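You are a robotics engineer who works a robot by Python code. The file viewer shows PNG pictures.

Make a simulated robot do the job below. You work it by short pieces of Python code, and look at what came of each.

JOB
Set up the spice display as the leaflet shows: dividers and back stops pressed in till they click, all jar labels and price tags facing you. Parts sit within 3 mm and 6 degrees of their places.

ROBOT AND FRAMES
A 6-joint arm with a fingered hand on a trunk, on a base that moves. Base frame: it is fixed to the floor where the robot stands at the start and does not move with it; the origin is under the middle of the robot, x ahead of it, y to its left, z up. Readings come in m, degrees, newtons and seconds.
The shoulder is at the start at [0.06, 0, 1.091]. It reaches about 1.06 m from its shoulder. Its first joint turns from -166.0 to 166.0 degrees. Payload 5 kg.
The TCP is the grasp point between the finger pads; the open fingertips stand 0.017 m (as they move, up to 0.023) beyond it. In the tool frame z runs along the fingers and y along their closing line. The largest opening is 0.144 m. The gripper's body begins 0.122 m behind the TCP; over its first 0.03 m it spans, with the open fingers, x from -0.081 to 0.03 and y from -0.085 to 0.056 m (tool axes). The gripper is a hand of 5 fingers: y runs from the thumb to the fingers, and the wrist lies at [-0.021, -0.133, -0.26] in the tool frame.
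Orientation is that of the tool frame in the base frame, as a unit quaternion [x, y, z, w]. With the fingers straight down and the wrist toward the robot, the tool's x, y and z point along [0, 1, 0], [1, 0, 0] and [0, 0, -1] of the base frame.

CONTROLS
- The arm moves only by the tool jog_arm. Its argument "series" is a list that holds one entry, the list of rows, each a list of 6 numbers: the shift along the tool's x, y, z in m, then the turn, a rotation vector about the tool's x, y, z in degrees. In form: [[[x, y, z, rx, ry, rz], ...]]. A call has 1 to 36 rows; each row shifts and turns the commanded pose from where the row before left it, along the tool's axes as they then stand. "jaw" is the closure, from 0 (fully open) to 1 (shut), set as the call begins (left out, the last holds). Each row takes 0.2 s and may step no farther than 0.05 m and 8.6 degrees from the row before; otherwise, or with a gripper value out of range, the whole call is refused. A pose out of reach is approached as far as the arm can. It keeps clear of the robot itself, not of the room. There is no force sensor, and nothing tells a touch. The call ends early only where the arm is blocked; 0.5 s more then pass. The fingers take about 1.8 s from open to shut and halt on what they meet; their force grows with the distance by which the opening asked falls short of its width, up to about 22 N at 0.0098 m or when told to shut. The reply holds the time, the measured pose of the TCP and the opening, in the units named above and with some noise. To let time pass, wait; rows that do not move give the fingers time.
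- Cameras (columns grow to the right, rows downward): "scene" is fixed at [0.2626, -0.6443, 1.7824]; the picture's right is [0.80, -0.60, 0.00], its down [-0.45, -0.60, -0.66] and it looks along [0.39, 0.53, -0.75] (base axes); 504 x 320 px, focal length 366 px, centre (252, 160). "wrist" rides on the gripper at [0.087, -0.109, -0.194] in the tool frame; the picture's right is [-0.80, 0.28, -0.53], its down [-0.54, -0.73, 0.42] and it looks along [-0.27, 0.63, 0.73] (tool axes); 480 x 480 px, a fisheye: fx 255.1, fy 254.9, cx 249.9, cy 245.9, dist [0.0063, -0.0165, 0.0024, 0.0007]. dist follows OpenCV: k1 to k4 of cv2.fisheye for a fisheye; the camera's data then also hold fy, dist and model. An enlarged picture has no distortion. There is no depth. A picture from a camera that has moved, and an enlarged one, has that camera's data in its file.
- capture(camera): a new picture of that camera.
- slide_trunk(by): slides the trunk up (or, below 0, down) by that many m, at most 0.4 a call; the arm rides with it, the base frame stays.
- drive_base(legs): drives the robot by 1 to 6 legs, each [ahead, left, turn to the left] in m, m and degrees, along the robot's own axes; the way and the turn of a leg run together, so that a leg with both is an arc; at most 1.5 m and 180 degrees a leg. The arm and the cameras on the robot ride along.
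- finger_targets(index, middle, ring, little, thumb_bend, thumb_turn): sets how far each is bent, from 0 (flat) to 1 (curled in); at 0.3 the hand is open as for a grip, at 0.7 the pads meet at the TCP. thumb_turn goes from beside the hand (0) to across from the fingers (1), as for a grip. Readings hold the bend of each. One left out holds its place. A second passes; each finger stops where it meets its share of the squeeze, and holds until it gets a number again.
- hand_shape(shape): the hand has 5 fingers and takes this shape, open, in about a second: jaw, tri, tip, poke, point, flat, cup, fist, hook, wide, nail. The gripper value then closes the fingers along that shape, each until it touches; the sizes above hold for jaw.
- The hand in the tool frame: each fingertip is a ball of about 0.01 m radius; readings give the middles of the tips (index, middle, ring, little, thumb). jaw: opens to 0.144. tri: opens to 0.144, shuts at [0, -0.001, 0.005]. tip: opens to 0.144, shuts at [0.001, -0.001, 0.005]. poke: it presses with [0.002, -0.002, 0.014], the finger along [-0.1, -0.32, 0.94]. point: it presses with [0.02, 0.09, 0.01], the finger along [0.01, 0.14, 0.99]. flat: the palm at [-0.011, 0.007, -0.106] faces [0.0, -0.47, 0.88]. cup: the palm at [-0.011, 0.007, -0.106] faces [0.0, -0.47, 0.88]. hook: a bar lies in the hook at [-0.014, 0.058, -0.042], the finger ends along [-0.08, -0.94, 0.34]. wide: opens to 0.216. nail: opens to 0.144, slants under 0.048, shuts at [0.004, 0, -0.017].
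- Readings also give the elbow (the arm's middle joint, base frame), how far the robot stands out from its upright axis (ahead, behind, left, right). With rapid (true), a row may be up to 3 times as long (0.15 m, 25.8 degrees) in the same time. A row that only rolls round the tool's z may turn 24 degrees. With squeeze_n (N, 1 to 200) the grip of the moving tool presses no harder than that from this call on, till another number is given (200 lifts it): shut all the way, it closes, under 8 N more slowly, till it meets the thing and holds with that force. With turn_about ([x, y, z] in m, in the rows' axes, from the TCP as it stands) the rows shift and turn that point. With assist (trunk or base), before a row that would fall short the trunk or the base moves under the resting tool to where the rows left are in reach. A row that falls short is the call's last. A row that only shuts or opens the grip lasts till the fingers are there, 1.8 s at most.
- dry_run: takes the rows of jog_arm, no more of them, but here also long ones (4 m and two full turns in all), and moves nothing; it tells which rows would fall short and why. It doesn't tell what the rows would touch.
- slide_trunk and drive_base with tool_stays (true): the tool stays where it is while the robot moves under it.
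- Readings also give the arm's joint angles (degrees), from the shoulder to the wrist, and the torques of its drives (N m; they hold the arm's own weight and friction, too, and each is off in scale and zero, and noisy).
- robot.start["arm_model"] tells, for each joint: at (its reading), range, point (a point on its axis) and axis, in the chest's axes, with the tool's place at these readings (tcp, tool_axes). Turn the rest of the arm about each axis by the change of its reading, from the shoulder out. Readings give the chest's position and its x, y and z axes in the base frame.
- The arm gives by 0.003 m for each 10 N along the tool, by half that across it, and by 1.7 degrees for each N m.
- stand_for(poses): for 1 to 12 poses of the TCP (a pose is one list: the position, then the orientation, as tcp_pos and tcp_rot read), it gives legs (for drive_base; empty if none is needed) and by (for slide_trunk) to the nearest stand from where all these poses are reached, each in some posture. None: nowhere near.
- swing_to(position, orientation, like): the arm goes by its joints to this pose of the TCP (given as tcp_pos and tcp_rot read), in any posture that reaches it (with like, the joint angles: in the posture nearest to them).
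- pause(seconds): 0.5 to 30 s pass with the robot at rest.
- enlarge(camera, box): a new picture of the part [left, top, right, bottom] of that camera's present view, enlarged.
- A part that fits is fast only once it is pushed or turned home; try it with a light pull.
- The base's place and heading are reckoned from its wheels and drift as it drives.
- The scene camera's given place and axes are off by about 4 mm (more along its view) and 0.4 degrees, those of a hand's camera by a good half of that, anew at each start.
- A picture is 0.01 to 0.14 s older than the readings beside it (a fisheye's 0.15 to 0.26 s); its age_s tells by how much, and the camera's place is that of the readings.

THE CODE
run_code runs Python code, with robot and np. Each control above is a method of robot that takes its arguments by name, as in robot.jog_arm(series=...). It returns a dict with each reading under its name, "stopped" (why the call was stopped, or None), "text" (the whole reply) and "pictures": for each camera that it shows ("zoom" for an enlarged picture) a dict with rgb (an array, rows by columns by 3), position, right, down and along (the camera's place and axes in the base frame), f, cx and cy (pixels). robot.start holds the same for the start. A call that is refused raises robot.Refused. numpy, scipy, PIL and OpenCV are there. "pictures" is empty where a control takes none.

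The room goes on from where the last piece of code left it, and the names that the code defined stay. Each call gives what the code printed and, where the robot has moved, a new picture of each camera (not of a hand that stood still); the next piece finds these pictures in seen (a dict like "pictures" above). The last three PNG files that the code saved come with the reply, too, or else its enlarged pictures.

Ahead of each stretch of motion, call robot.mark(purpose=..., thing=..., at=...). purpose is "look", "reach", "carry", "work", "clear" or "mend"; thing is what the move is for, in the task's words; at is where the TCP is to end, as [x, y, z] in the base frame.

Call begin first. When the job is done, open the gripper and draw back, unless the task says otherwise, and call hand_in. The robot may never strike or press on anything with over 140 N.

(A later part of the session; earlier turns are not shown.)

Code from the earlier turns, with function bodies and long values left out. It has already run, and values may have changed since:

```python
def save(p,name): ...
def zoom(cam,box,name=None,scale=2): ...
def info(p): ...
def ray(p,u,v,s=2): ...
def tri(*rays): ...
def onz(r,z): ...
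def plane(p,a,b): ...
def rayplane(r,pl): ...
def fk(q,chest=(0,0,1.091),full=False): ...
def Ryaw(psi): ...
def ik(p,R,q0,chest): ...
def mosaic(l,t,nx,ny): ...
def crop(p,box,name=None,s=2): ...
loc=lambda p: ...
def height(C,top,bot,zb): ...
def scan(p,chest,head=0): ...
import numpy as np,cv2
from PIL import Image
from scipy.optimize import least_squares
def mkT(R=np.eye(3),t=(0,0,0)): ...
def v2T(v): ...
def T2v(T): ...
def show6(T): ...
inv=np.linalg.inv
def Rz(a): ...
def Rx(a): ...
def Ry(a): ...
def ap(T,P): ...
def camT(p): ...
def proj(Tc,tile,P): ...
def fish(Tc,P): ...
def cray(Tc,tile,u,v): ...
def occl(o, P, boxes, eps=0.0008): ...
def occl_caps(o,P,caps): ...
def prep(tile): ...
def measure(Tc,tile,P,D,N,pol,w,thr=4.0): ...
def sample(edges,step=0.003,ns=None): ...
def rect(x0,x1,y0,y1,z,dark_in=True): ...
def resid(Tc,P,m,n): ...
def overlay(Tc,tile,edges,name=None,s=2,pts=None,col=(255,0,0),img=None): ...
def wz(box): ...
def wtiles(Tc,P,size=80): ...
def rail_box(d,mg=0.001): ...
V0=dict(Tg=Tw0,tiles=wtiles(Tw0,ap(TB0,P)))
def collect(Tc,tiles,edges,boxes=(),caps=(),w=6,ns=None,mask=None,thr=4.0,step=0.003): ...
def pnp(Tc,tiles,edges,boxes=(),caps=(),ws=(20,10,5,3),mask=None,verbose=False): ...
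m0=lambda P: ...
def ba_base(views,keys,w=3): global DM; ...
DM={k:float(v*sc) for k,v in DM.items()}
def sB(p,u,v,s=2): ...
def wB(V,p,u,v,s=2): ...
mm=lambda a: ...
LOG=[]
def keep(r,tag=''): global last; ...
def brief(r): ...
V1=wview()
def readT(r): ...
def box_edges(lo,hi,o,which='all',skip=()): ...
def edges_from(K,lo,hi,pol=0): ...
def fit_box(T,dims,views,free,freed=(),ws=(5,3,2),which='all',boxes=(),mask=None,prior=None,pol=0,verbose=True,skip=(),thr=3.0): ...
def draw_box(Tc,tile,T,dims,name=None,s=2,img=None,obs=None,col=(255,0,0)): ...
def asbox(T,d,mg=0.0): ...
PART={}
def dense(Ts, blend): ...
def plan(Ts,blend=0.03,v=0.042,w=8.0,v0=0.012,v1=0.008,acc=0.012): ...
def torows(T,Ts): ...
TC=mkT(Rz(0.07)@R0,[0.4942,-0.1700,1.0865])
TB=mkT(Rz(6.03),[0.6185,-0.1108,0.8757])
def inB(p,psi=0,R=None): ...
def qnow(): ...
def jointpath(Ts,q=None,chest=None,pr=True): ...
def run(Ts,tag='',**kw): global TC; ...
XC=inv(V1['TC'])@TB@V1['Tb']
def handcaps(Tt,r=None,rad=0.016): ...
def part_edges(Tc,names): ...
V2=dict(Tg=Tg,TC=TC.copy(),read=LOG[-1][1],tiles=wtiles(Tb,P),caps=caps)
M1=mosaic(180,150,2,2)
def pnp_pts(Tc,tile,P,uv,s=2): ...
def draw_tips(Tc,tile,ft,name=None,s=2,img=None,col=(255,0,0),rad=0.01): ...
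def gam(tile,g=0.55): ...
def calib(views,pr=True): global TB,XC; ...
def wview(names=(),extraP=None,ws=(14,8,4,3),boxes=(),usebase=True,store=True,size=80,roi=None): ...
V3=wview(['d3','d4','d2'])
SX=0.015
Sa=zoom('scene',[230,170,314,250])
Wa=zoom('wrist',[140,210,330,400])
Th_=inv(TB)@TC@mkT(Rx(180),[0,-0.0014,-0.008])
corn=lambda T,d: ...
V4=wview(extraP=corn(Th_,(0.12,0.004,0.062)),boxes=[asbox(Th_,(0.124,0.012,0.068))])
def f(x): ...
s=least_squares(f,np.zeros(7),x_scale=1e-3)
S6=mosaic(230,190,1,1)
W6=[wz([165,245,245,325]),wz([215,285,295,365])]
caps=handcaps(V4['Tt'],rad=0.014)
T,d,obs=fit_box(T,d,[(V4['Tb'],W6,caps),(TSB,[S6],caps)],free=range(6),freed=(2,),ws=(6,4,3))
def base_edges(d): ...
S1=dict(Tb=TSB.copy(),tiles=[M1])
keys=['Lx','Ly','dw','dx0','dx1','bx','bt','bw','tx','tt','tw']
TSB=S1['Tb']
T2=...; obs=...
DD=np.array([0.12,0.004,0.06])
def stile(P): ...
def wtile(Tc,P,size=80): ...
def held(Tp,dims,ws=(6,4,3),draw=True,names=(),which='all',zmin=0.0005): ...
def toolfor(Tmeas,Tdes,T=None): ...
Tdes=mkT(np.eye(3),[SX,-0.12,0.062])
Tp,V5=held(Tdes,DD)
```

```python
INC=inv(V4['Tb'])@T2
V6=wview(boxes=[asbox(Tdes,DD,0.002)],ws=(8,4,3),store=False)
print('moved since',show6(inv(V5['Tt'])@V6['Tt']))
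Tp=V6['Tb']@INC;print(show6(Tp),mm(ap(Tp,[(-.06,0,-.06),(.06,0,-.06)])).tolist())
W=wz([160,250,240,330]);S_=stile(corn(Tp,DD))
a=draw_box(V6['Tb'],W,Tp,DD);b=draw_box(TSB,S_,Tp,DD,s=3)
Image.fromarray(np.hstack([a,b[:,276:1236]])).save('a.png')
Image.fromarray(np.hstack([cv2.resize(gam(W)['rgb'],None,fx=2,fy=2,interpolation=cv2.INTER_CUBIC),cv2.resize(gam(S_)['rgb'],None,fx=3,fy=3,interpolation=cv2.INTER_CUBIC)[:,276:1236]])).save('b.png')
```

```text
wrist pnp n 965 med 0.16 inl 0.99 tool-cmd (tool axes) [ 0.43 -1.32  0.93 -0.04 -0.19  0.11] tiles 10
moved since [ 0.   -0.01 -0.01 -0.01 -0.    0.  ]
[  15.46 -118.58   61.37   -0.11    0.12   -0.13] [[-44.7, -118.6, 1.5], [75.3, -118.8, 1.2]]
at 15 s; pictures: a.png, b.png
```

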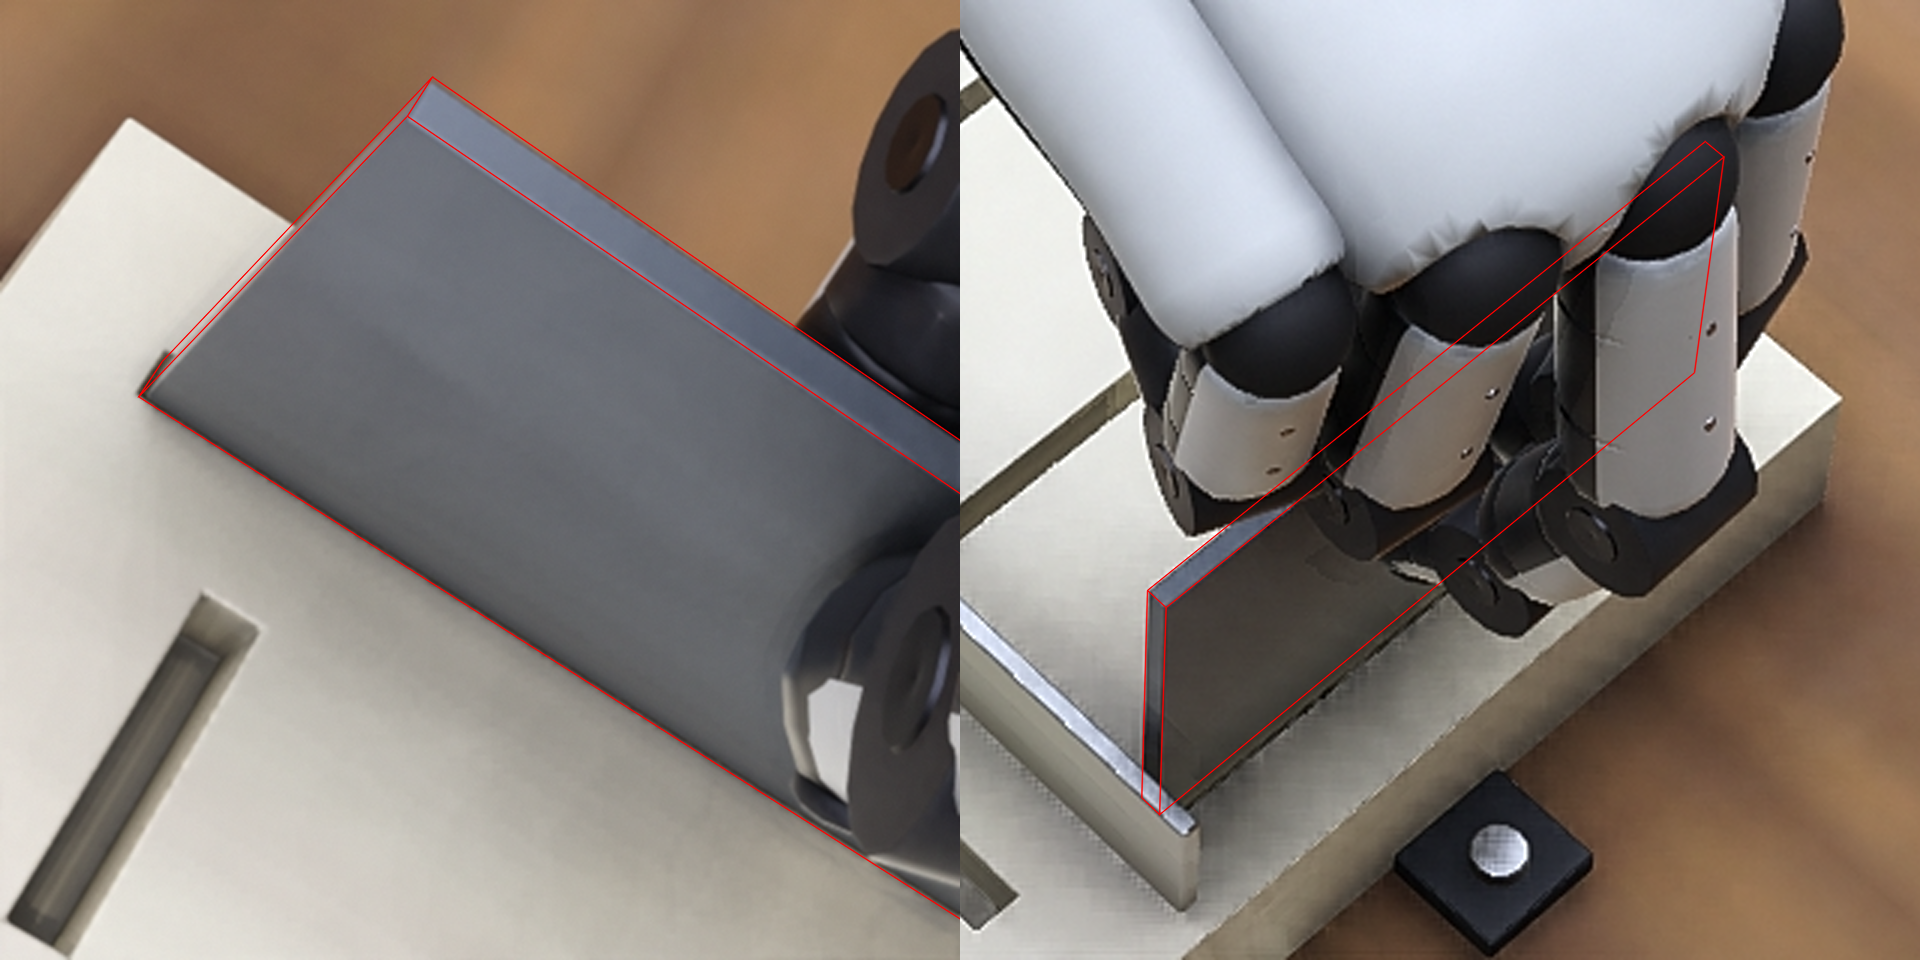

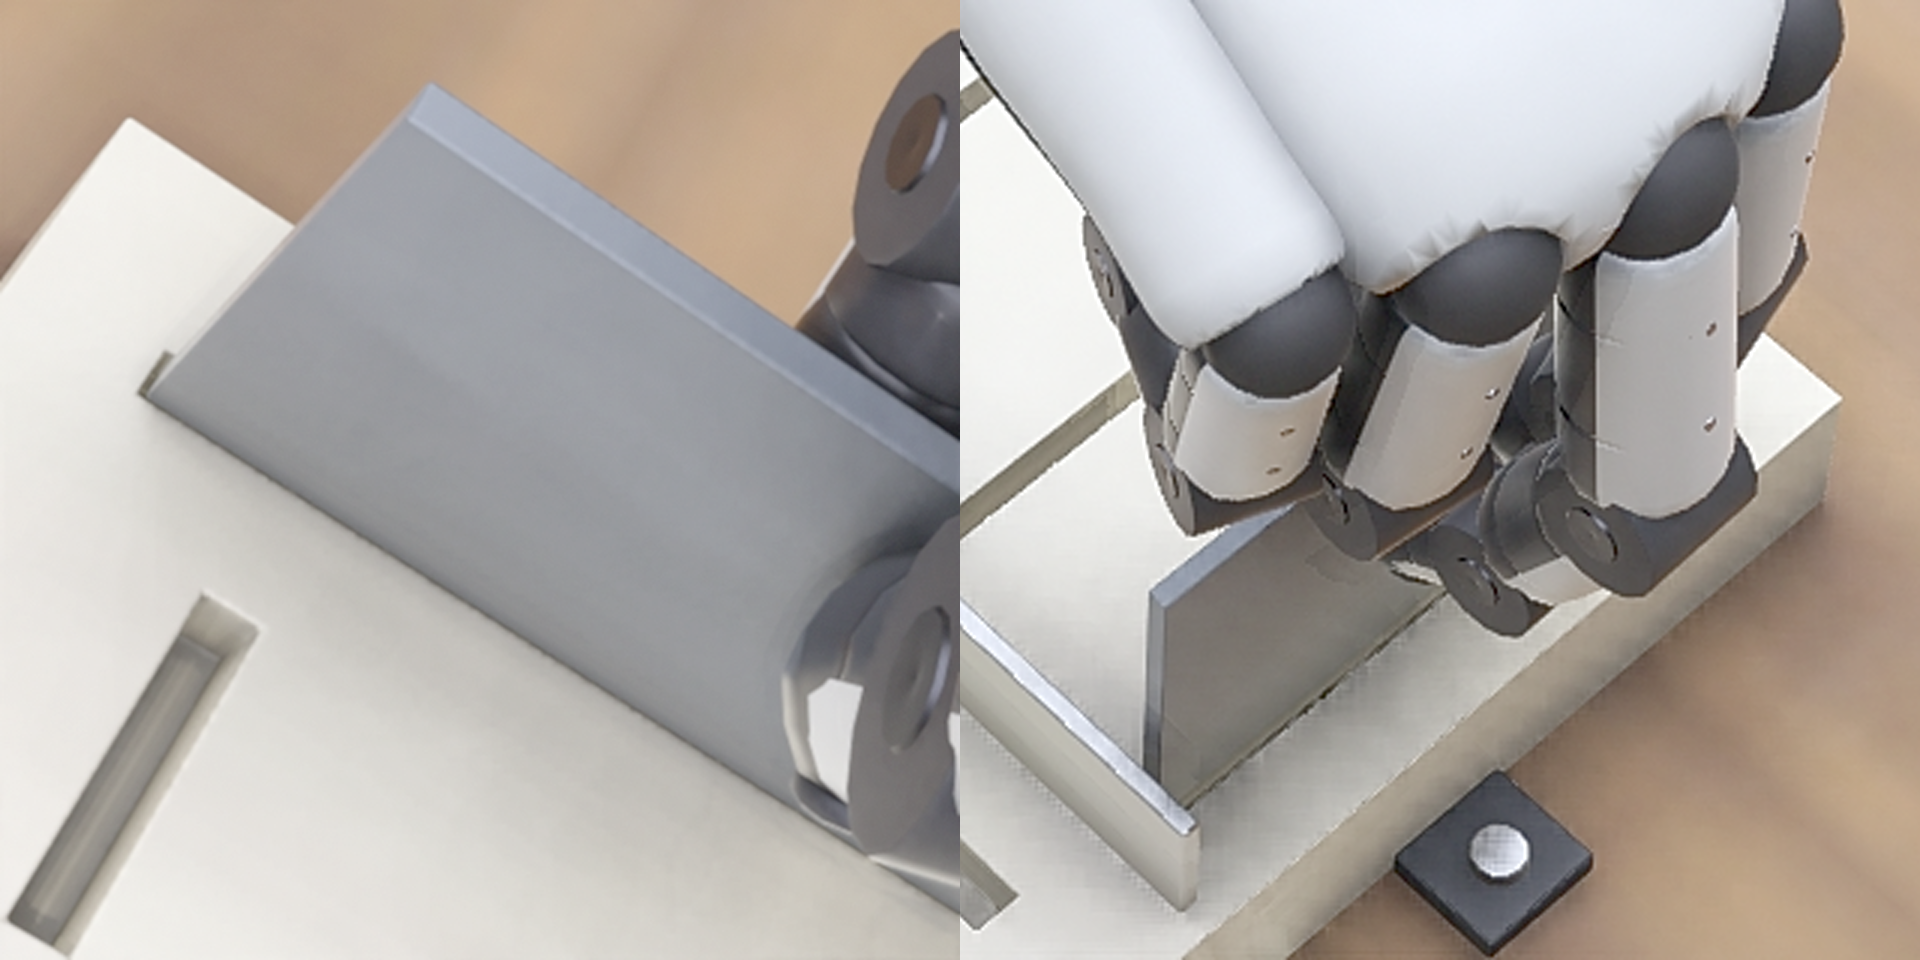

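```python
src='''
def fit2(T,dims,views,ws=(4,3,2),boxes=(),sig=(0.003,0.003,0.003,0.05,0.05,0.05),verbose=True,thr=3.0,detail=False,keys=None):
    """views: (Tc,tiles,caps,filter(K)->K,bias px). prior about the given T"""
    dims=np.array(dims,float);Tin=T.copy();lo,hi=(-dims[0]/2,-dims[1]/2,-dims[2]),(dims[0]/2,dims[1]/2,0)
    for w in ws:
        obs=[]
        for Tc,tiles,caps,flt,bias in views:
            Tl=inv(T)@Tc;K=flt(box_edges(lo,hi,Tl[:3,3]))
            bx=[(inv(T)@b[0],b[1],b[2]) for b in boxes];cp=[(ap(inv(T),a),ap(inv(T),b),r) for a,b,r in caps]
            o=collect(Tl,tiles,edges_from(K,lo,hi),bx,cp,w,step=0.002,thr=thr);o['K']=K;o['Tc']=Tc
            o['b']=np.array([bias if K[e][3]==1 else 0 for e in o['eid'][o['i']]]);obs.append(o)
        def f(x,pr=True):
            Tn=T@v2T(x);r=[resid(inv(Tn)@o['Tc'],o['P'][o['i']],o['m'],o['n'])*o['f']+o['b'] for o in obs]
            if not pr: return r
            return np.concatenate(r+[T2v(inv(Tin)@Tn)/np.array(sig)])
        s=least_squares(f,np.zeros(6),loss='soft_l1' if w>4 else 'cauchy',f_scale=max(0.6,w/5),x_scale=1e-3)
        rr=f(s.x,False);T=T@v2T(s.x)
    if verbose: print('   fit',[(len(r),float(np.median(abs(r)).round(2)) if len(r) else None,float((abs(r)<1).mean().round(2)) if len(r) else None) for r in rr],show6(T),'bottom ends',(ap(T,[(-dims[0]/2,0,-dims[2]),(dims[0]/2,0,-dims[2])])*1000).round(2).tolist())
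    if detail:
        for o,r_ in zip(obs,rr):
            ee=o['eid'][o['i']];print('     ',[(o['K'][e],int((ee==e).sum()),float(np.median(r_[ee==e]).round(2))) for e in np.unique(ee)])
    return T,obs
'''
open('/workdir/lib.py','a').write(src);exec(src)
fw=lambda K:[k for k in K if (k[0]==0) or (k[0]==2 and k[3]==1)]
fw_top=lambda K:[k for k in fw(K) if not(k[0]==0 and k[2]==0)]
caps=handcaps(V6['Tt'],rad=0.0125)
for a,b in ((fw,fw),(fw,fw_top),(fw_top,fw_top)):
    T3,obs=fit2(Tp,DD,[(V6['Tb'],[W]+V5['Wx'][1:],caps,a,0.2),(TSB,[S_],caps,b,0.35)],boxes=[rail_box(DM)],detail=True,ws=(5,3,2))
a=draw_box(V6['Tb'],gam(W),T3,DD,obs=obs[0]);b=draw_box(TSB,gam(S_),T3,DD,s=3,obs=obs[1])
Image.fromarray(np.hstack([a,b[:,276:1236]])).save('a.png')
```

```text
fit [(143, 0.11, 0.99), (51, 0.2, 0.67)] [  15.37 -118.75   60.97   -0.13    0.49   -0.21] bottom ends [[-45.14, -118.66, 1.49], [74.86, -119.1, 0.46]]
      [((0, 0, 1, 1), 37, 0.21), ((0, 1, 0, 1), 38, 0.03), ((0, 1, 1, 2), 38, 0.11), ((2, 1, 0, 1), 30, -0.01)]
      [((0, 0, 0, 1), 18, 2.89), ((0, 0, 1, 2), 4, -0.41), ((0, 1, 1, 1), 5, 0.18), ((2, 0, 1, 1), 24, -0.07)]
   fit [(143, 0.11, 0.99), (33, 0.1, 1.0)] [  15.38 -118.68   61.08   -0.14    0.48   -0.2 ] bottom ends [[-45.12, -118.62, 1.59], [74.87, -119.04, 0.58]]
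      [((0, 0, 1, 1), 37, 0.16), ((0, 1, 0, 1), 38, 0.01), ((0, 1, 1, 2), 38, 0.1), ((2, 1, 0, 1), 30, -0.02)]
      [((0, 0, 1, 2), 4, -0.2), ((0, 1, 1, 1), 5, -0.01), ((2, 0, 1, 1), 24, -0.11)]
   fit [(105, 0.1, 0.98), (33, 0.1, 1.0)] [  15.38 -118.69   61.08   -0.45    0.55   -0.23] bottom ends [[-45.19, -118.92, 1.65], [74.81, -119.4, 0.51]]
      [((0, 0, 1, 1), 37, 0.13), ((0, 1, 1, 2), 38, 0.07), ((2, 1, 0, 1), 30, 0.0)]
      [((0, 0, 1, 2), 4, -0.09), ((0, 1, 1, 1), 5, -0.1), ((2, 0, 1, 1), 24, 0.04)]
at 15 s; pictures: a.png
```

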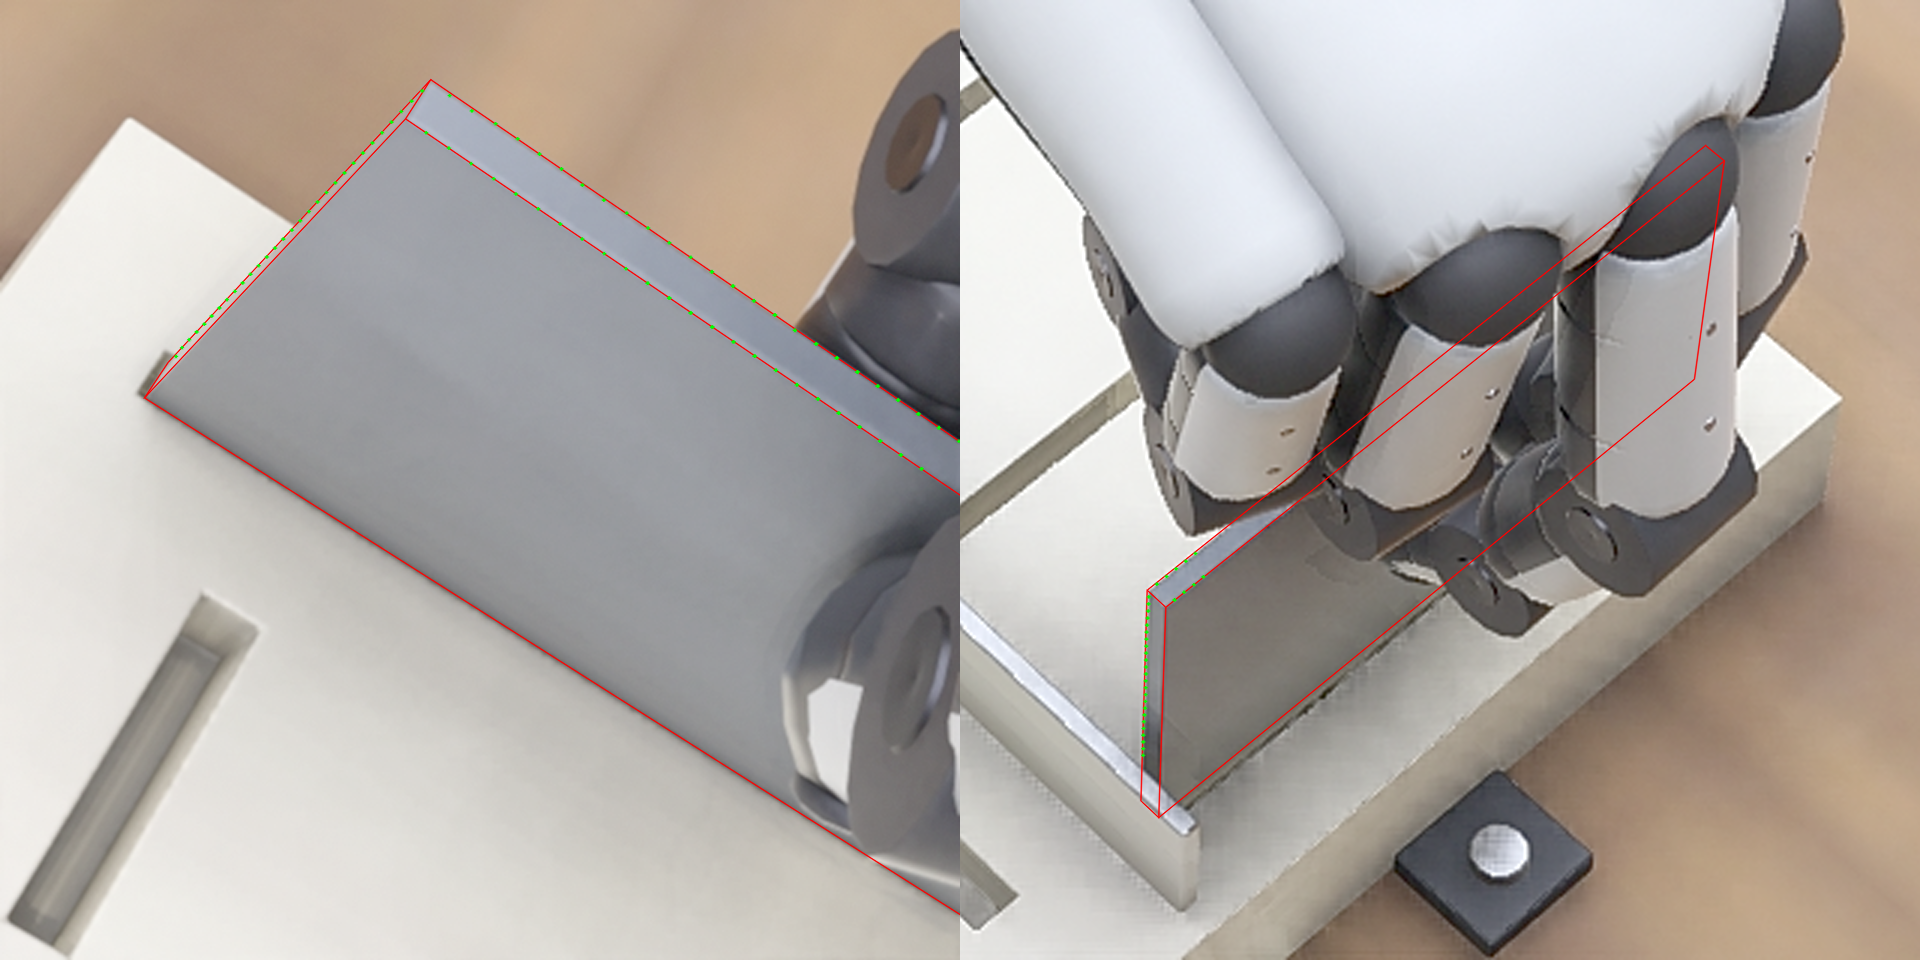

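```python
Tp,obs=fit2(Tp,DD,[(V6['Tb'],[W]+V5['Wx'][1:],caps,fw,0.2),(TSB,[S_],caps,fw_top,0.35)],boxes=[rail_box(DM)],ws=(5,3,2))
INC=inv(V6['Tb'])@Tp
def held(dims,ws=(5,3,2),draw=True,names=(),fwf=fw,fsf=fw_top,detail=False,sig=(0.001,0.001,0.001,0.03,0.03,0.03),extra=()):
    global INC
    Tp=inv(TB)@TC@XC@INC
    V=wview(names,boxes=[asbox(Tp,dims,0.003)],ws=(10,5,3))
    Tp=V['Tb']@INC;c=corn(Tp,dims);Sx=stile(c)
    Wx=[wtile(V['Tb'],c[4:]),wtile(V['Tb'],c[:8])] if dims[0]>0.1 else [wtile(V['Tb'],c)]
    caps=handcaps(V['Tt'],rad=0.0125);bx=[rail_box(DM)]+[asbox(*PART[n],0.0005) for n in PART]+[(np.eye(4),(-.09,-.14,-.03),(.09,.14,0))]+list(extra)
    T,obs=fit2(Tp,dims,[(V['Tb'],Wx,caps,fwf,0.2),(TSB,[Sx],caps,fsf,0.35)],ws=ws,boxes=bx,detail=detail,sig=sig)
    print('   change in hand',show6(inv(Tp)@T),' in tool',show6(inv(V['Tt'])@T@mkT(Rx(180))))
    if draw:
        a=draw_box(V['Tb'],gam(Wx[0],0.7),T,dims,obs=obs[0]);b=draw_box(TSB,gam(Sx,0.7),T,dims,obs=obs[1],s=3)
        Image.fromarray(np.hstack([a,b[:,276:1236]])).resize((1440,720),Image.LANCZOS).save('a.png')
    V['Wx']=Wx;V['Sx']=Sx;V['Tp']=T;V['INC0']=INC.copy();INC=inv(V['Tb'])@T
    return T,V
Tdes=mkT(Ry(0.2),[SX+0.0002,-0.12,0.0613])
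run([toolfor(Tp,Tdes)],'shift')
Tp,V7=held(DD,detail=True)
```

```text
fit [(143, 0.11, 0.99), (33, 0.1, 1.0)] [  15.38 -118.68   61.08   -0.14    0.48   -0.2 ] bottom ends [[-45.12, -118.62, 1.59], [74.87, -119.04, 0.58]]
shift t 15.7 stopped None read-cmd(tool) [-1.06  0.65 -0.48  0.26 -0.05 -0.15] w 0.0001 q [ 19.4  16.9 113.9 -67.7  49.9  87.7] chest z 1.0909
wrist pnp n 850 med 0.15 inl 0.98 tool-cmd (tool axes) [ 0.28 -1.61  0.6  -0.12 -0.48  0.31] tiles 8
   fit [(145, 0.13, 1.0), (35, 0.73, 0.91)] [  16.13 -119.66   61.48    0.92   -0.48    0.25] bottom ends [[-43.37, -118.95, 0.98], [76.63, -118.44, 2.0]]
      [((0, 0, 1, 1), 39, 0.06), ((0, 1, 0, 1), 39, 0.03), ((0, 1, 1, 2), 37, 0.13), ((2, 1, 0, 1), 30, -0.12)]
      [((0, 0, 1, 2), 4, -0.69), ((0, 1, 1, 1), 5, 0.28), ((2, 0, 1, 1), 26, -0.85)]
   change in hand [ 1.06  0.04 -0.13  1.01 -0.95  0.46]  in tool [ 0.24  0.79 -7.96  3.28  1.23  2.71]
at 16 s; pictures: scene, wrist, a.png
```

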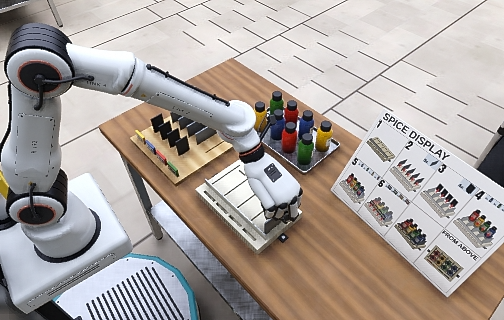

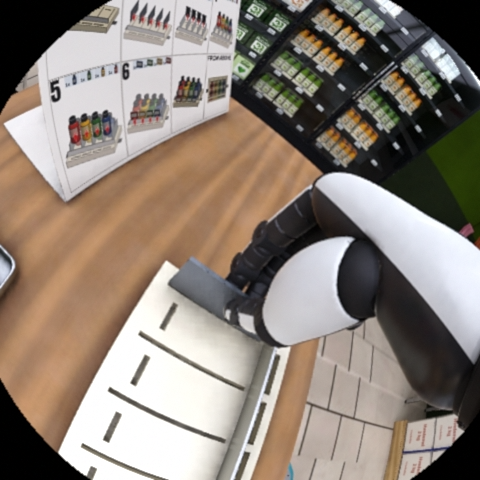

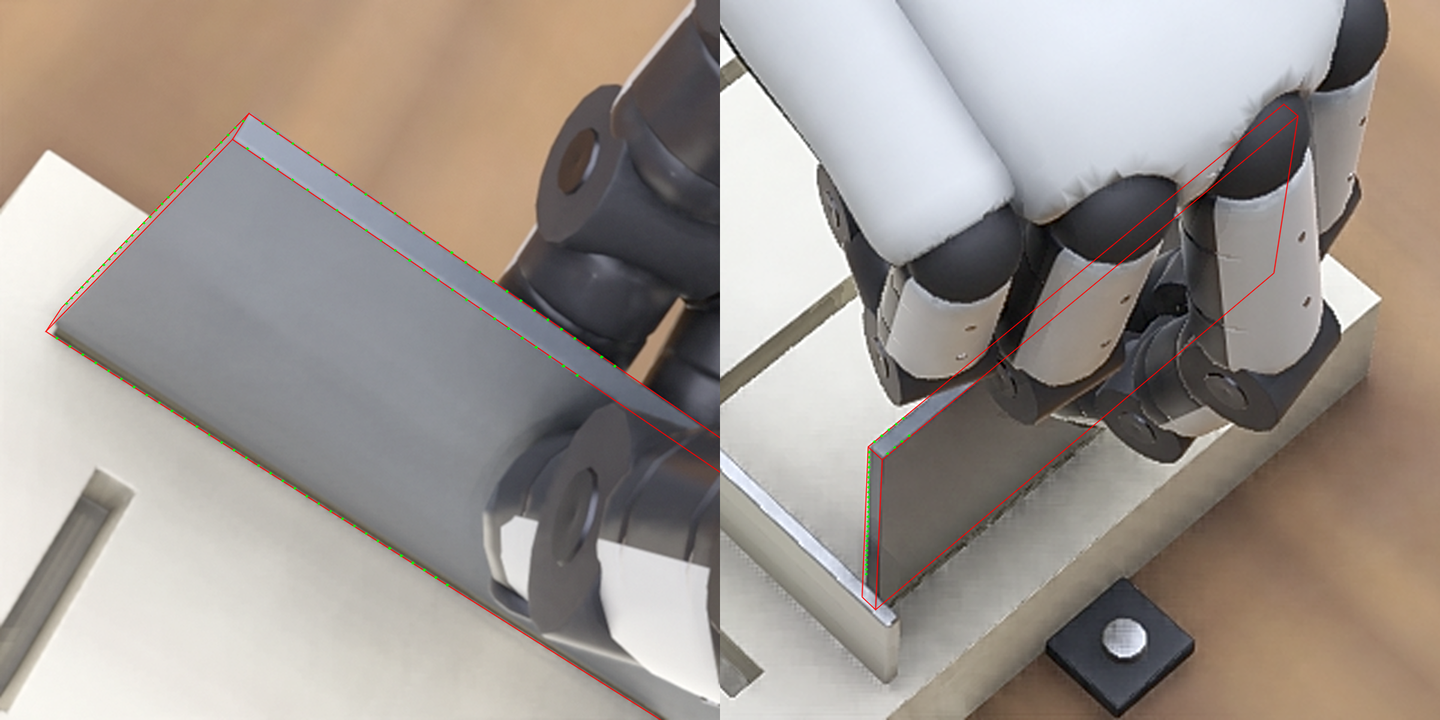

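```python
W2=wz([160,250,240,330])
caps=handcaps(V7['Tt'],rad=0.0125)
T3,obs=fit2(V7['Tb']@V7['INC0'],DD,[(V7['Tb'],[W2],caps,fw_top,0.2),(TSB,[V7['Sx']],caps,fw_top,0.35)],boxes=[rail_box(DM)],detail=True,ws=(7,5,3,2))
print(show6(inv(V7['Tb']@V7['INC0'])@T3))
g1=cv2.cvtColor(gam(W)['rgb'],cv2.COLOR_RGB2GRAY);g2=cv2.cvtColor(gam(W2)['rgb'],cv2.COLOR_RGB2GRAY)
Image.fromarray(cv2.resize(np.dstack([g1,g2,g2]),None,fx=2,fy=2,interpolation=cv2.INTER_CUBIC)).save('a.png')
draw_box(V7['Tb'],gam(W2),T3,DD,'b.png',obs=obs[0])
for t,l in LOG[-5:]: print(t,l['fingertips'],l['bend'],l['joint torques'])
```

```text
fit [(75, 0.28, 0.81), (32, 0.29, 1.0)] [  16.17 -120.59   60.     -1.86    1.01   -0.9 ] bottom ends [[-44.89, -121.58, 1.08], [75.08, -123.5, -1.0]]
      [((0, 0, 1, 1), 20, 0.03), ((0, 1, 1, 2), 25, -0.02), ((2, 1, 0, 1), 30, -0.03)]
      [((0, 0, 1, 2), 4, -0.31), ((0, 1, 1, 1), 4, 0.09), ((2, 0, 1, 1), 24, -0.32)]
[ 1.11 -0.9  -1.61 -1.77  0.54 -0.7 ]
down d5 [[0.0117, 0.0185, 0.0054], [-0.0121, 0.0207, 0.006], [-0.0359, -0.0096, -0.078], [-0.0521, -0.0113, -0.0878], [-0.0004, -0.0208, 0.0039]] [0.65, 0.65, 0.95, 0.96, 0.65, 1.0] [0.59, -25.48, 0.27, -12.63, -1.89, 0.27, -0.05]
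close [[0.0128, 0.0099, 0.0053], [-0.0119, 0.0089, 0.0066], [-0.0341, -0.0109, -0.0801], [-0.052, -0.012, -0.0887], [0.0002, -0.0107, 0.0036]] [0.7, 0.7, 0.96, 0.97, 0.7, 1.0] [0.47, -24.35, 0.22, -12.99, -1.71, 0.37, -0.24]
carry d5 [[0.0128, 0.0099, 0.0051], [-0.0146, 0.0084, 0.0048], [-0.0361, -0.0052, -0.0929], [-0.0536, -0.0077, -0.1006], [0.0005, -0.0101, 0.0037]] [0.7, 0.7, 1.0, 1.0, 0.7, 1.0] [-0.83, -23.72, 0.38, -15.02, -1.77, -0.42, -0.06]
align [[0.0128, 0.0099, 0.0051], [-0.0143, 0.0076, 0.0047], [-0.0361, -0.0052, -0.0929], [-0.0536, -0.0077, -0.1006], [0.0005, -0.0101, 0.0037]] [0.7, 0.7, 1.0, 1.0, 0.7, 1.0] [0.89, -23.46, -0.17, -14.81, -1.7, -0.29, -0.09]
shift [[0.0128, 0.0099, 0.0051], [-0.0108, 0.0089, 0.0048], [-0.0361, -0.0052, -0.0929], [-0.0536, -0.0077, -0.1006], [-0.0001, -0.01, 0.0056]] [0.7, 0.7, 1.0, 1.0, 0.7, 1.0] [-0.23, -22.27, 0.41, -14.87, -1.68, -0.28, -0.17]
at 16 s; pictures: a.png, b.png
```

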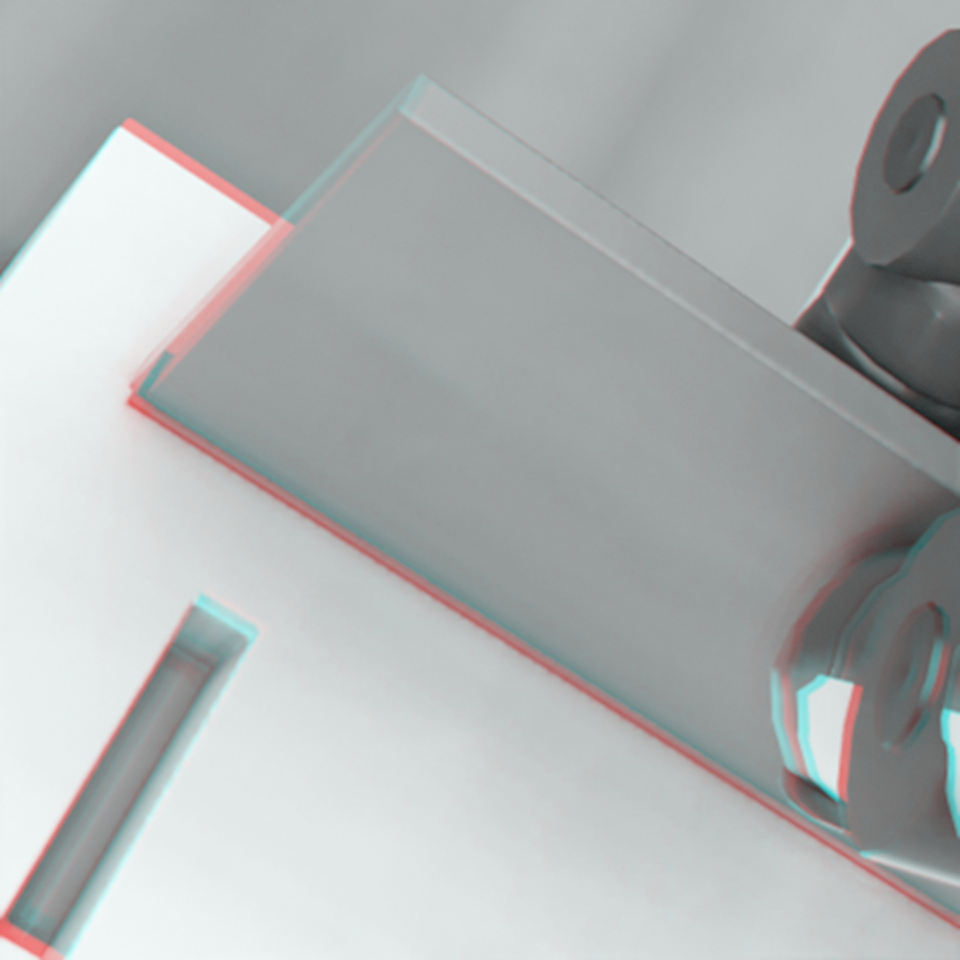

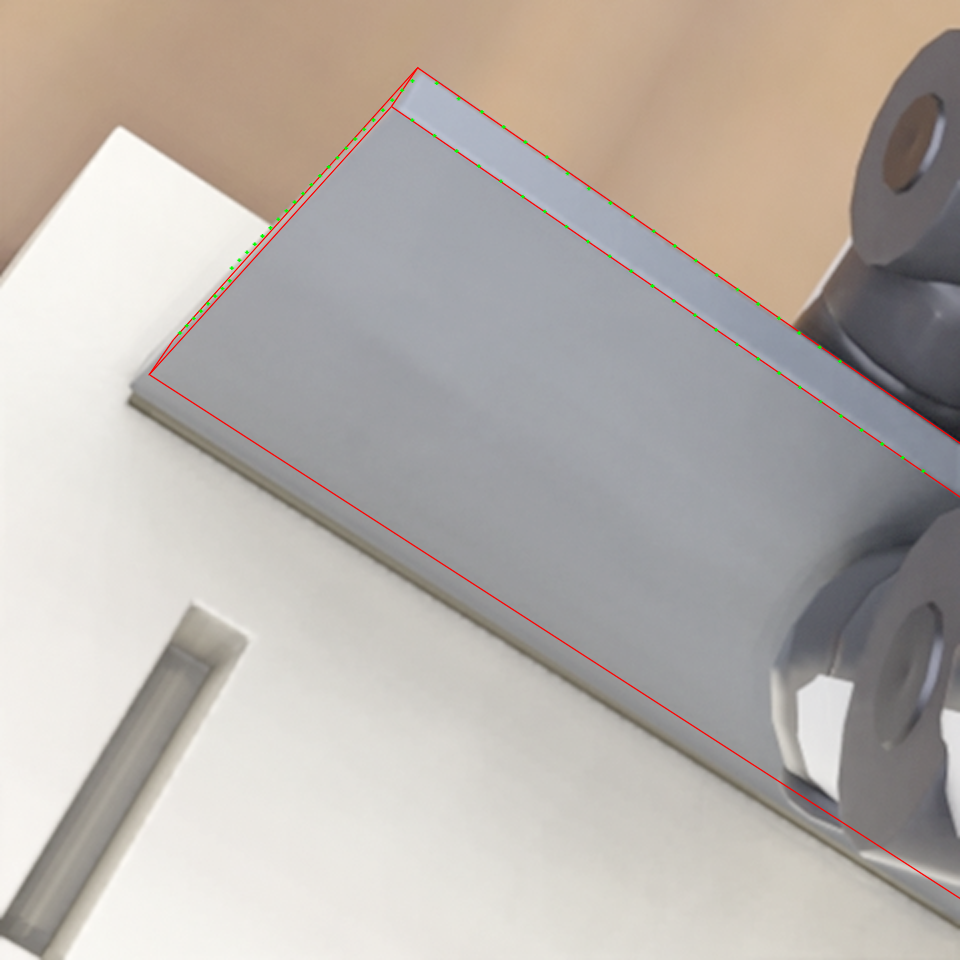

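```python
src='''
def chroma(tile):
    if 'ct' not in tile:
        a=tile['rgb'].astype(np.float32);c=((a[...,0]+a[...,1])/2-a[...,2])/(a.mean(2)+20)*400+128
        tile['ct']=dict(f=tile['f'],cx=tile['cx'],cy=tile['cy'],rgb=np.dstack([c,c,c]))
    return tile['ct']
def fit3(T,views,ws=(5,3,2),boxes=(),sig=(0.002,0.002,0.002,0.03,0.03,0.03),detail=False,thr=2.5):
    """views: (Tc,tiles,caps,edgefn(o)->list of (a,b,n,mode,bias,weight)); mode 0 any,1 dark toward n,2 bluer toward n"""
    Tin=T.copy()
    for w in ws:
        obs=[]
        for vi,(Tc,tiles,caps,fn) in enumerate(views):
            Tl=inv(T)@Tc;E=fn(Tl[:3,3])
            bx=[(inv(T)@b[0],b[1],b[2]) for b in boxes];cp=[(ap(inv(T),a),ap(inv(T),b),r) for a,b,r in caps]
            for k,(a,b,n,mode,bias,wt) in enumerate(E):
                o=collect(Tl,[chroma(t) for t in tiles] if mode==2 else tiles,[(a,b,n,min(mode,1))],bx,cp,w,step=0.0015,thr=thr)
                if len(o['i']): o.update(Tc=Tc,b=bias,wt=wt,v=vi,k=k);obs.append(o)
        def f(x,pr=True):
            Tn=T@v2T(x);Ti=inv(Tn);r=[resid(Ti@o['Tc'],o['P'][o['i']],o['m'],o['n'])*o['f']+o['b'] for o in obs]
            if not pr: return r
            sc=max(0.6,w/4)
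            return np.concatenate([np.sign(q)*np.sqrt(np.log1p((q/sc)**2))*sc*o['wt'] for q,o in zip(r,obs)]+[T2v(inv(Tin)@Tn)/np.array(sig)])
        s=least_squares(f,np.zeros(6),x_scale=1e-3)
        rr=f(s.x,False);T=T@v2T(s.x)
    if detail: print('   edges',[(o['v'],o['k'],len(r),float(np.median(r).round(1)),float((abs(r)<1).mean().round(1))) for o,r in zip(obs,rr)])
    out=[dict(m=np.vstack([np.zeros((0,2))]+[o['m'] for o in obs if o['v']==vi])) for vi in range(len(views))]
    return T,out
'''
open('/workdir/lib.py','a').write(src);exec(src)
L_,t_,h_=0.06,0.002,0.06
div_w=lambda o:[((-L_,-t_,0),(L_,-t_,0),(0,1,0),0,0,1),((-L_,t_,0),(L_,t_,0),(0,1,0),1,0,1),((L_,t_,0),(L_,t_,-h_),(-1,0,0),1,0,1),((-L_,t_,-h_),(L_,t_,-h_),(0,0,1),2,0,1)]
div_s=lambda o:[((-L_,t_,0),(L_,t_,0),(0,-1,0),0,0.35,1.5),((-L_,-t_,0),(L_,-t_,0),(0,-1,0),1,0,1.5),((-L_,t_,0),(-L_,t_,-h_),(0,-1,0),0,0.35,1),((-L_,-t_,0),(-L_,t_,0),(1,0,0),0,0,1.5)]
def pr_part(T,dims): print('   part',show6(T),'bottom ends',(ap(T,[(-dims[0]/2,0,-dims[2]),(dims[0]/2,0,-dims[2])])*1000).round(2).tolist())
for V,Wt,St,T0_ in [(V4,W6,S6,T2),(V6,[W]+V5['Wx'][1:],S_,V6['Tb']@V7['INC0']),(V7,[W2]+V7['Wx'][1:],V7['Sx'],mkT(t=(0.001,0,0))@V7['Tb']@V7['INC0'])]:
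    caps=handcaps(V['Tb']@inv(XC),rad=0.0125)
    T3,obs=fit3(T0_,[(V['Tb'],Wt,caps,div_w),(TSB,[St],caps,div_s)],boxes=[rail_box(DM)],detail=True,ws=(7,5,3,2));pr_part(T3,DD)
    print('   in tool',show6(XC@inv(V['Tb'])@T3@mkT(Rx(180))))
a=draw_box(V7['Tb'],gam(W2),T3,DD,obs=obs[0]);b=draw_box(TSB,gam(V7['Sx']),T3,DD,s=3,obs=obs[1])
Image.fromarray(np.hstack([a,b[:,276:1236]])).save('a.png')
```

```text
edges [(0, 0, 39, -0.1, 0.9), (0, 1, 39, 0.0, 1.0), (0, 2, 40, -0.0, 1.0), (0, 3, 50, 0.0, 1.0), (1, 0, 5, -0.1, 1.0), (1, 1, 4, 0.3, 1.0), (1, 2, 40, -0.1, 1.0), (1, 3, 2, 0.5, 0.5)]
   part [  13.71 -121.97   77.59    2.36   -0.3    -3.41] bottom ends [[-45.79, -115.93, 17.39], [73.99, -123.09, 17.88]]
   in tool [-0.68  0.84 -8.04  2.25  0.42  3.33]
   edges [(0, 0, 50, 0.0, 0.9), (0, 1, 51, 0.0, 1.0), (0, 2, 40, 0.0, 1.0), (0, 3, 51, 0.0, 1.0), (1, 0, 6, -0.0, 1.0), (1, 1, 5, 0.1, 1.0), (1, 2, 32, -0.0, 1.0), (1, 3, 2, 1.2, 0.5)]
   part [  15.43 -118.83   60.83   -0.54    0.76   -0.38] bottom ends [[-45.36, -118.99, 1.63], [74.63, -119.79, 0.05]]
   in tool [-0.78  0.91 -7.83  1.91 -0.05  3.34]
   edges [(0, 0, 49, -0.1, 1.0), (0, 1, 52, -0.0, 1.0), (0, 2, 40, -0.1, 1.0), (0, 3, 53, 0.0, 1.0), (1, 0, 6, 0.0, 1.0), (1, 1, 5, 0.3, 1.0), (1, 2, 34, -0.6, 1.0), (1, 3, 2, 0.4, 0.0)]
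   part [  16.14 -119.89   60.98   -0.11   -0.11   -0.21] bottom ends [[-43.74, -119.78, 0.86], [76.26, -120.23, 1.09]]
   in tool [ 0.25  1.   -7.45  2.26  0.82  3.17]
at 16 s; pictures: a.png
```

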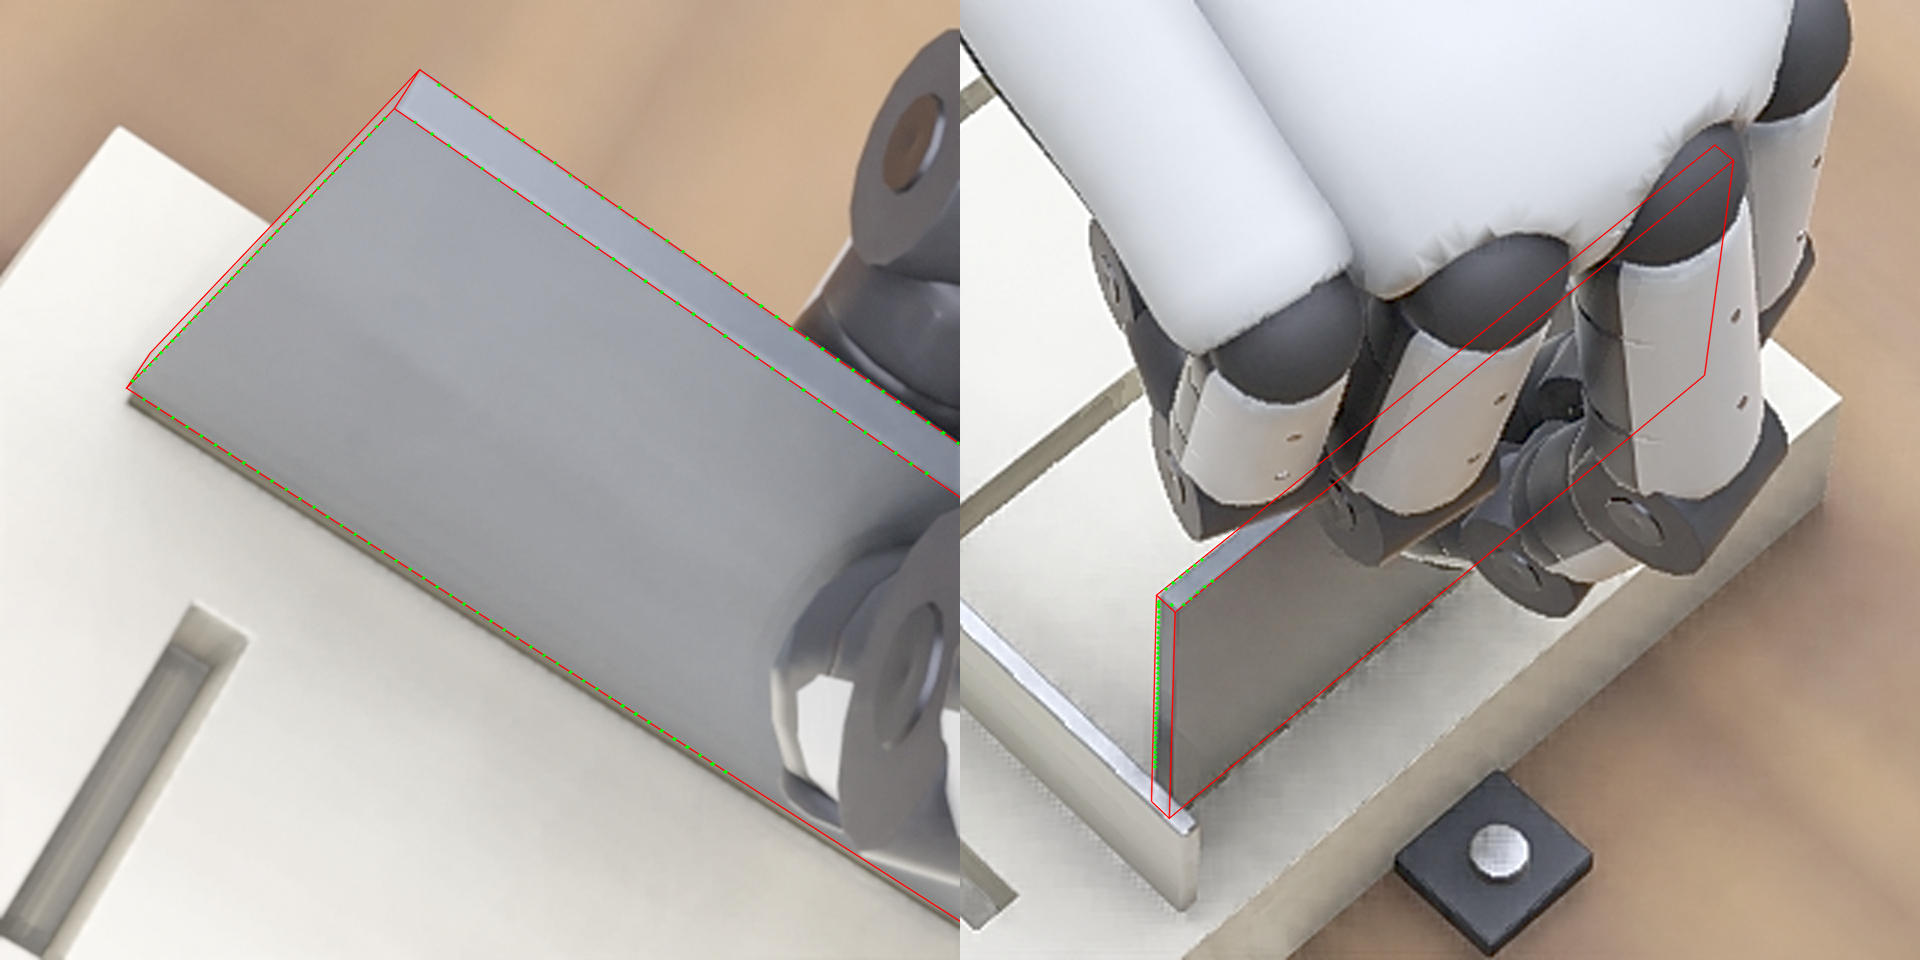

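```python
INC=inv(V7['Tb'])@T3;Tp=T3
def held(dims,fws,fss,ws=(8,5,3,2),draw=True,names=(),detail=True,sig=(0.002,0.002,0.002,0.03,0.03,0.03),extra=(),guess=None):
    global INC
    Tp=inv(TB)@TC@XC@INC if guess is None else guess
    V=wview(names,boxes=[asbox(Tp,dims,0.003)],ws=(10,5,3))
    if guess is None: Tp=V['Tb']@INC
    c=corn(Tp,dims);Sx=stile(c)
    Wx=[wtile(V['Tb'],c[4:]),wtile(V['Tb'],c[:8])] if dims[0]>0.1 else [wtile(V['Tb'],c)]
    caps=handcaps(V['Tt'],rad=0.0125);bx=[rail_box(DM)]+[asbox(*PART[n],0.0005) for n in PART]+[(np.eye(4),(-.09,-.14,-.03),(.09,.14,0.0005))]+list(extra)
    T,obs=fit3(Tp,[(V['Tb'],Wx,caps,fws),(TSB,[Sx],caps,fss)],ws=ws,boxes=bx,detail=detail,sig=sig);pr_part(T,dims)
    print('   change in hand',show6(inv(V['Tb']@INC)@T),' in tool',show6(inv(V['Tt'])@T@mkT(Rx(180))))
    if draw:
        a=draw_box(V['Tb'],gam(Wx[0],0.7),T,dims,obs=obs[0]);b=draw_box(TSB,gam(Sx,0.7),T,dims,obs=obs[1],s=3)
        Image.fromarray(np.hstack([a,b[:,276:1236]])).resize((1440,720),Image.LANCZOS).save('a.png')
    V['Wx']=Wx;V['Sx']=Sx;V['Tp']=T;V['INC0']=INC.copy();INC=inv(V['Tb'])@T
    return T,V
A=toolfor(Tp,mkT(np.eye(3),[SX,-0.12,0.061]))
def dz(T,d): return mkT(t=TB[:3,2]*d)@T
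run([A,dz(A,-0.001),dz(A,-0.004)],'enter')
Tp,V8=held(DD,div_w,div_s)
print(last['fingertips'],last['joint torques'])
```

```text
enter t 16.5 stopped None read-cmd(tool) [-1.83  0.62 -0.75  0.15  0.04  0.29] w 0.0001 q [ 19.5  17.1 114.3 -68.1  49.4  88.4] chest z 1.0908
wrist pnp n 1060 med 0.12 inl 1.0 tool-cmd (tool axes) [ 0.05 -0.28 -1.31  0.21 -0.04  0.07] tiles 10
   edges [(0, 0, 51, -0.0, 1.0), (0, 1, 52, 0.0, 1.0), (0, 2, 38, 0.0, 1.0), (1, 0, 6, -0.2, 1.0), (1, 1, 5, 0.2, 1.0), (1, 2, 30, 0.1, 1.0), (1, 3, 2, 1.3, 0.5)]
   part [  14.8  -121.13   59.18    0.28   -0.26   -0.12] bottom ends [[-44.93, -120.71, -1.09], [75.07, -120.98, -0.55]]
   change in hand [-0.01  0.18  0.22 -0.07  0.15 -0.38]  in tool [ 0.24  0.82 -7.68  2.19  0.66  3.55]
[[0.0128, 0.0099, 0.0051], [-0.0108, 0.0089, 0.0048], [-0.0361, -0.0052, -0.0929], [-0.0536, -0.0077, -0.1006], [-0.0001, -0.01, 0.0056]] [0.01, -22.68, 0.35, -14.63, -1.75, -0.3, -0.1]
at 17 s; pictures: scene, wrist, a.png
```

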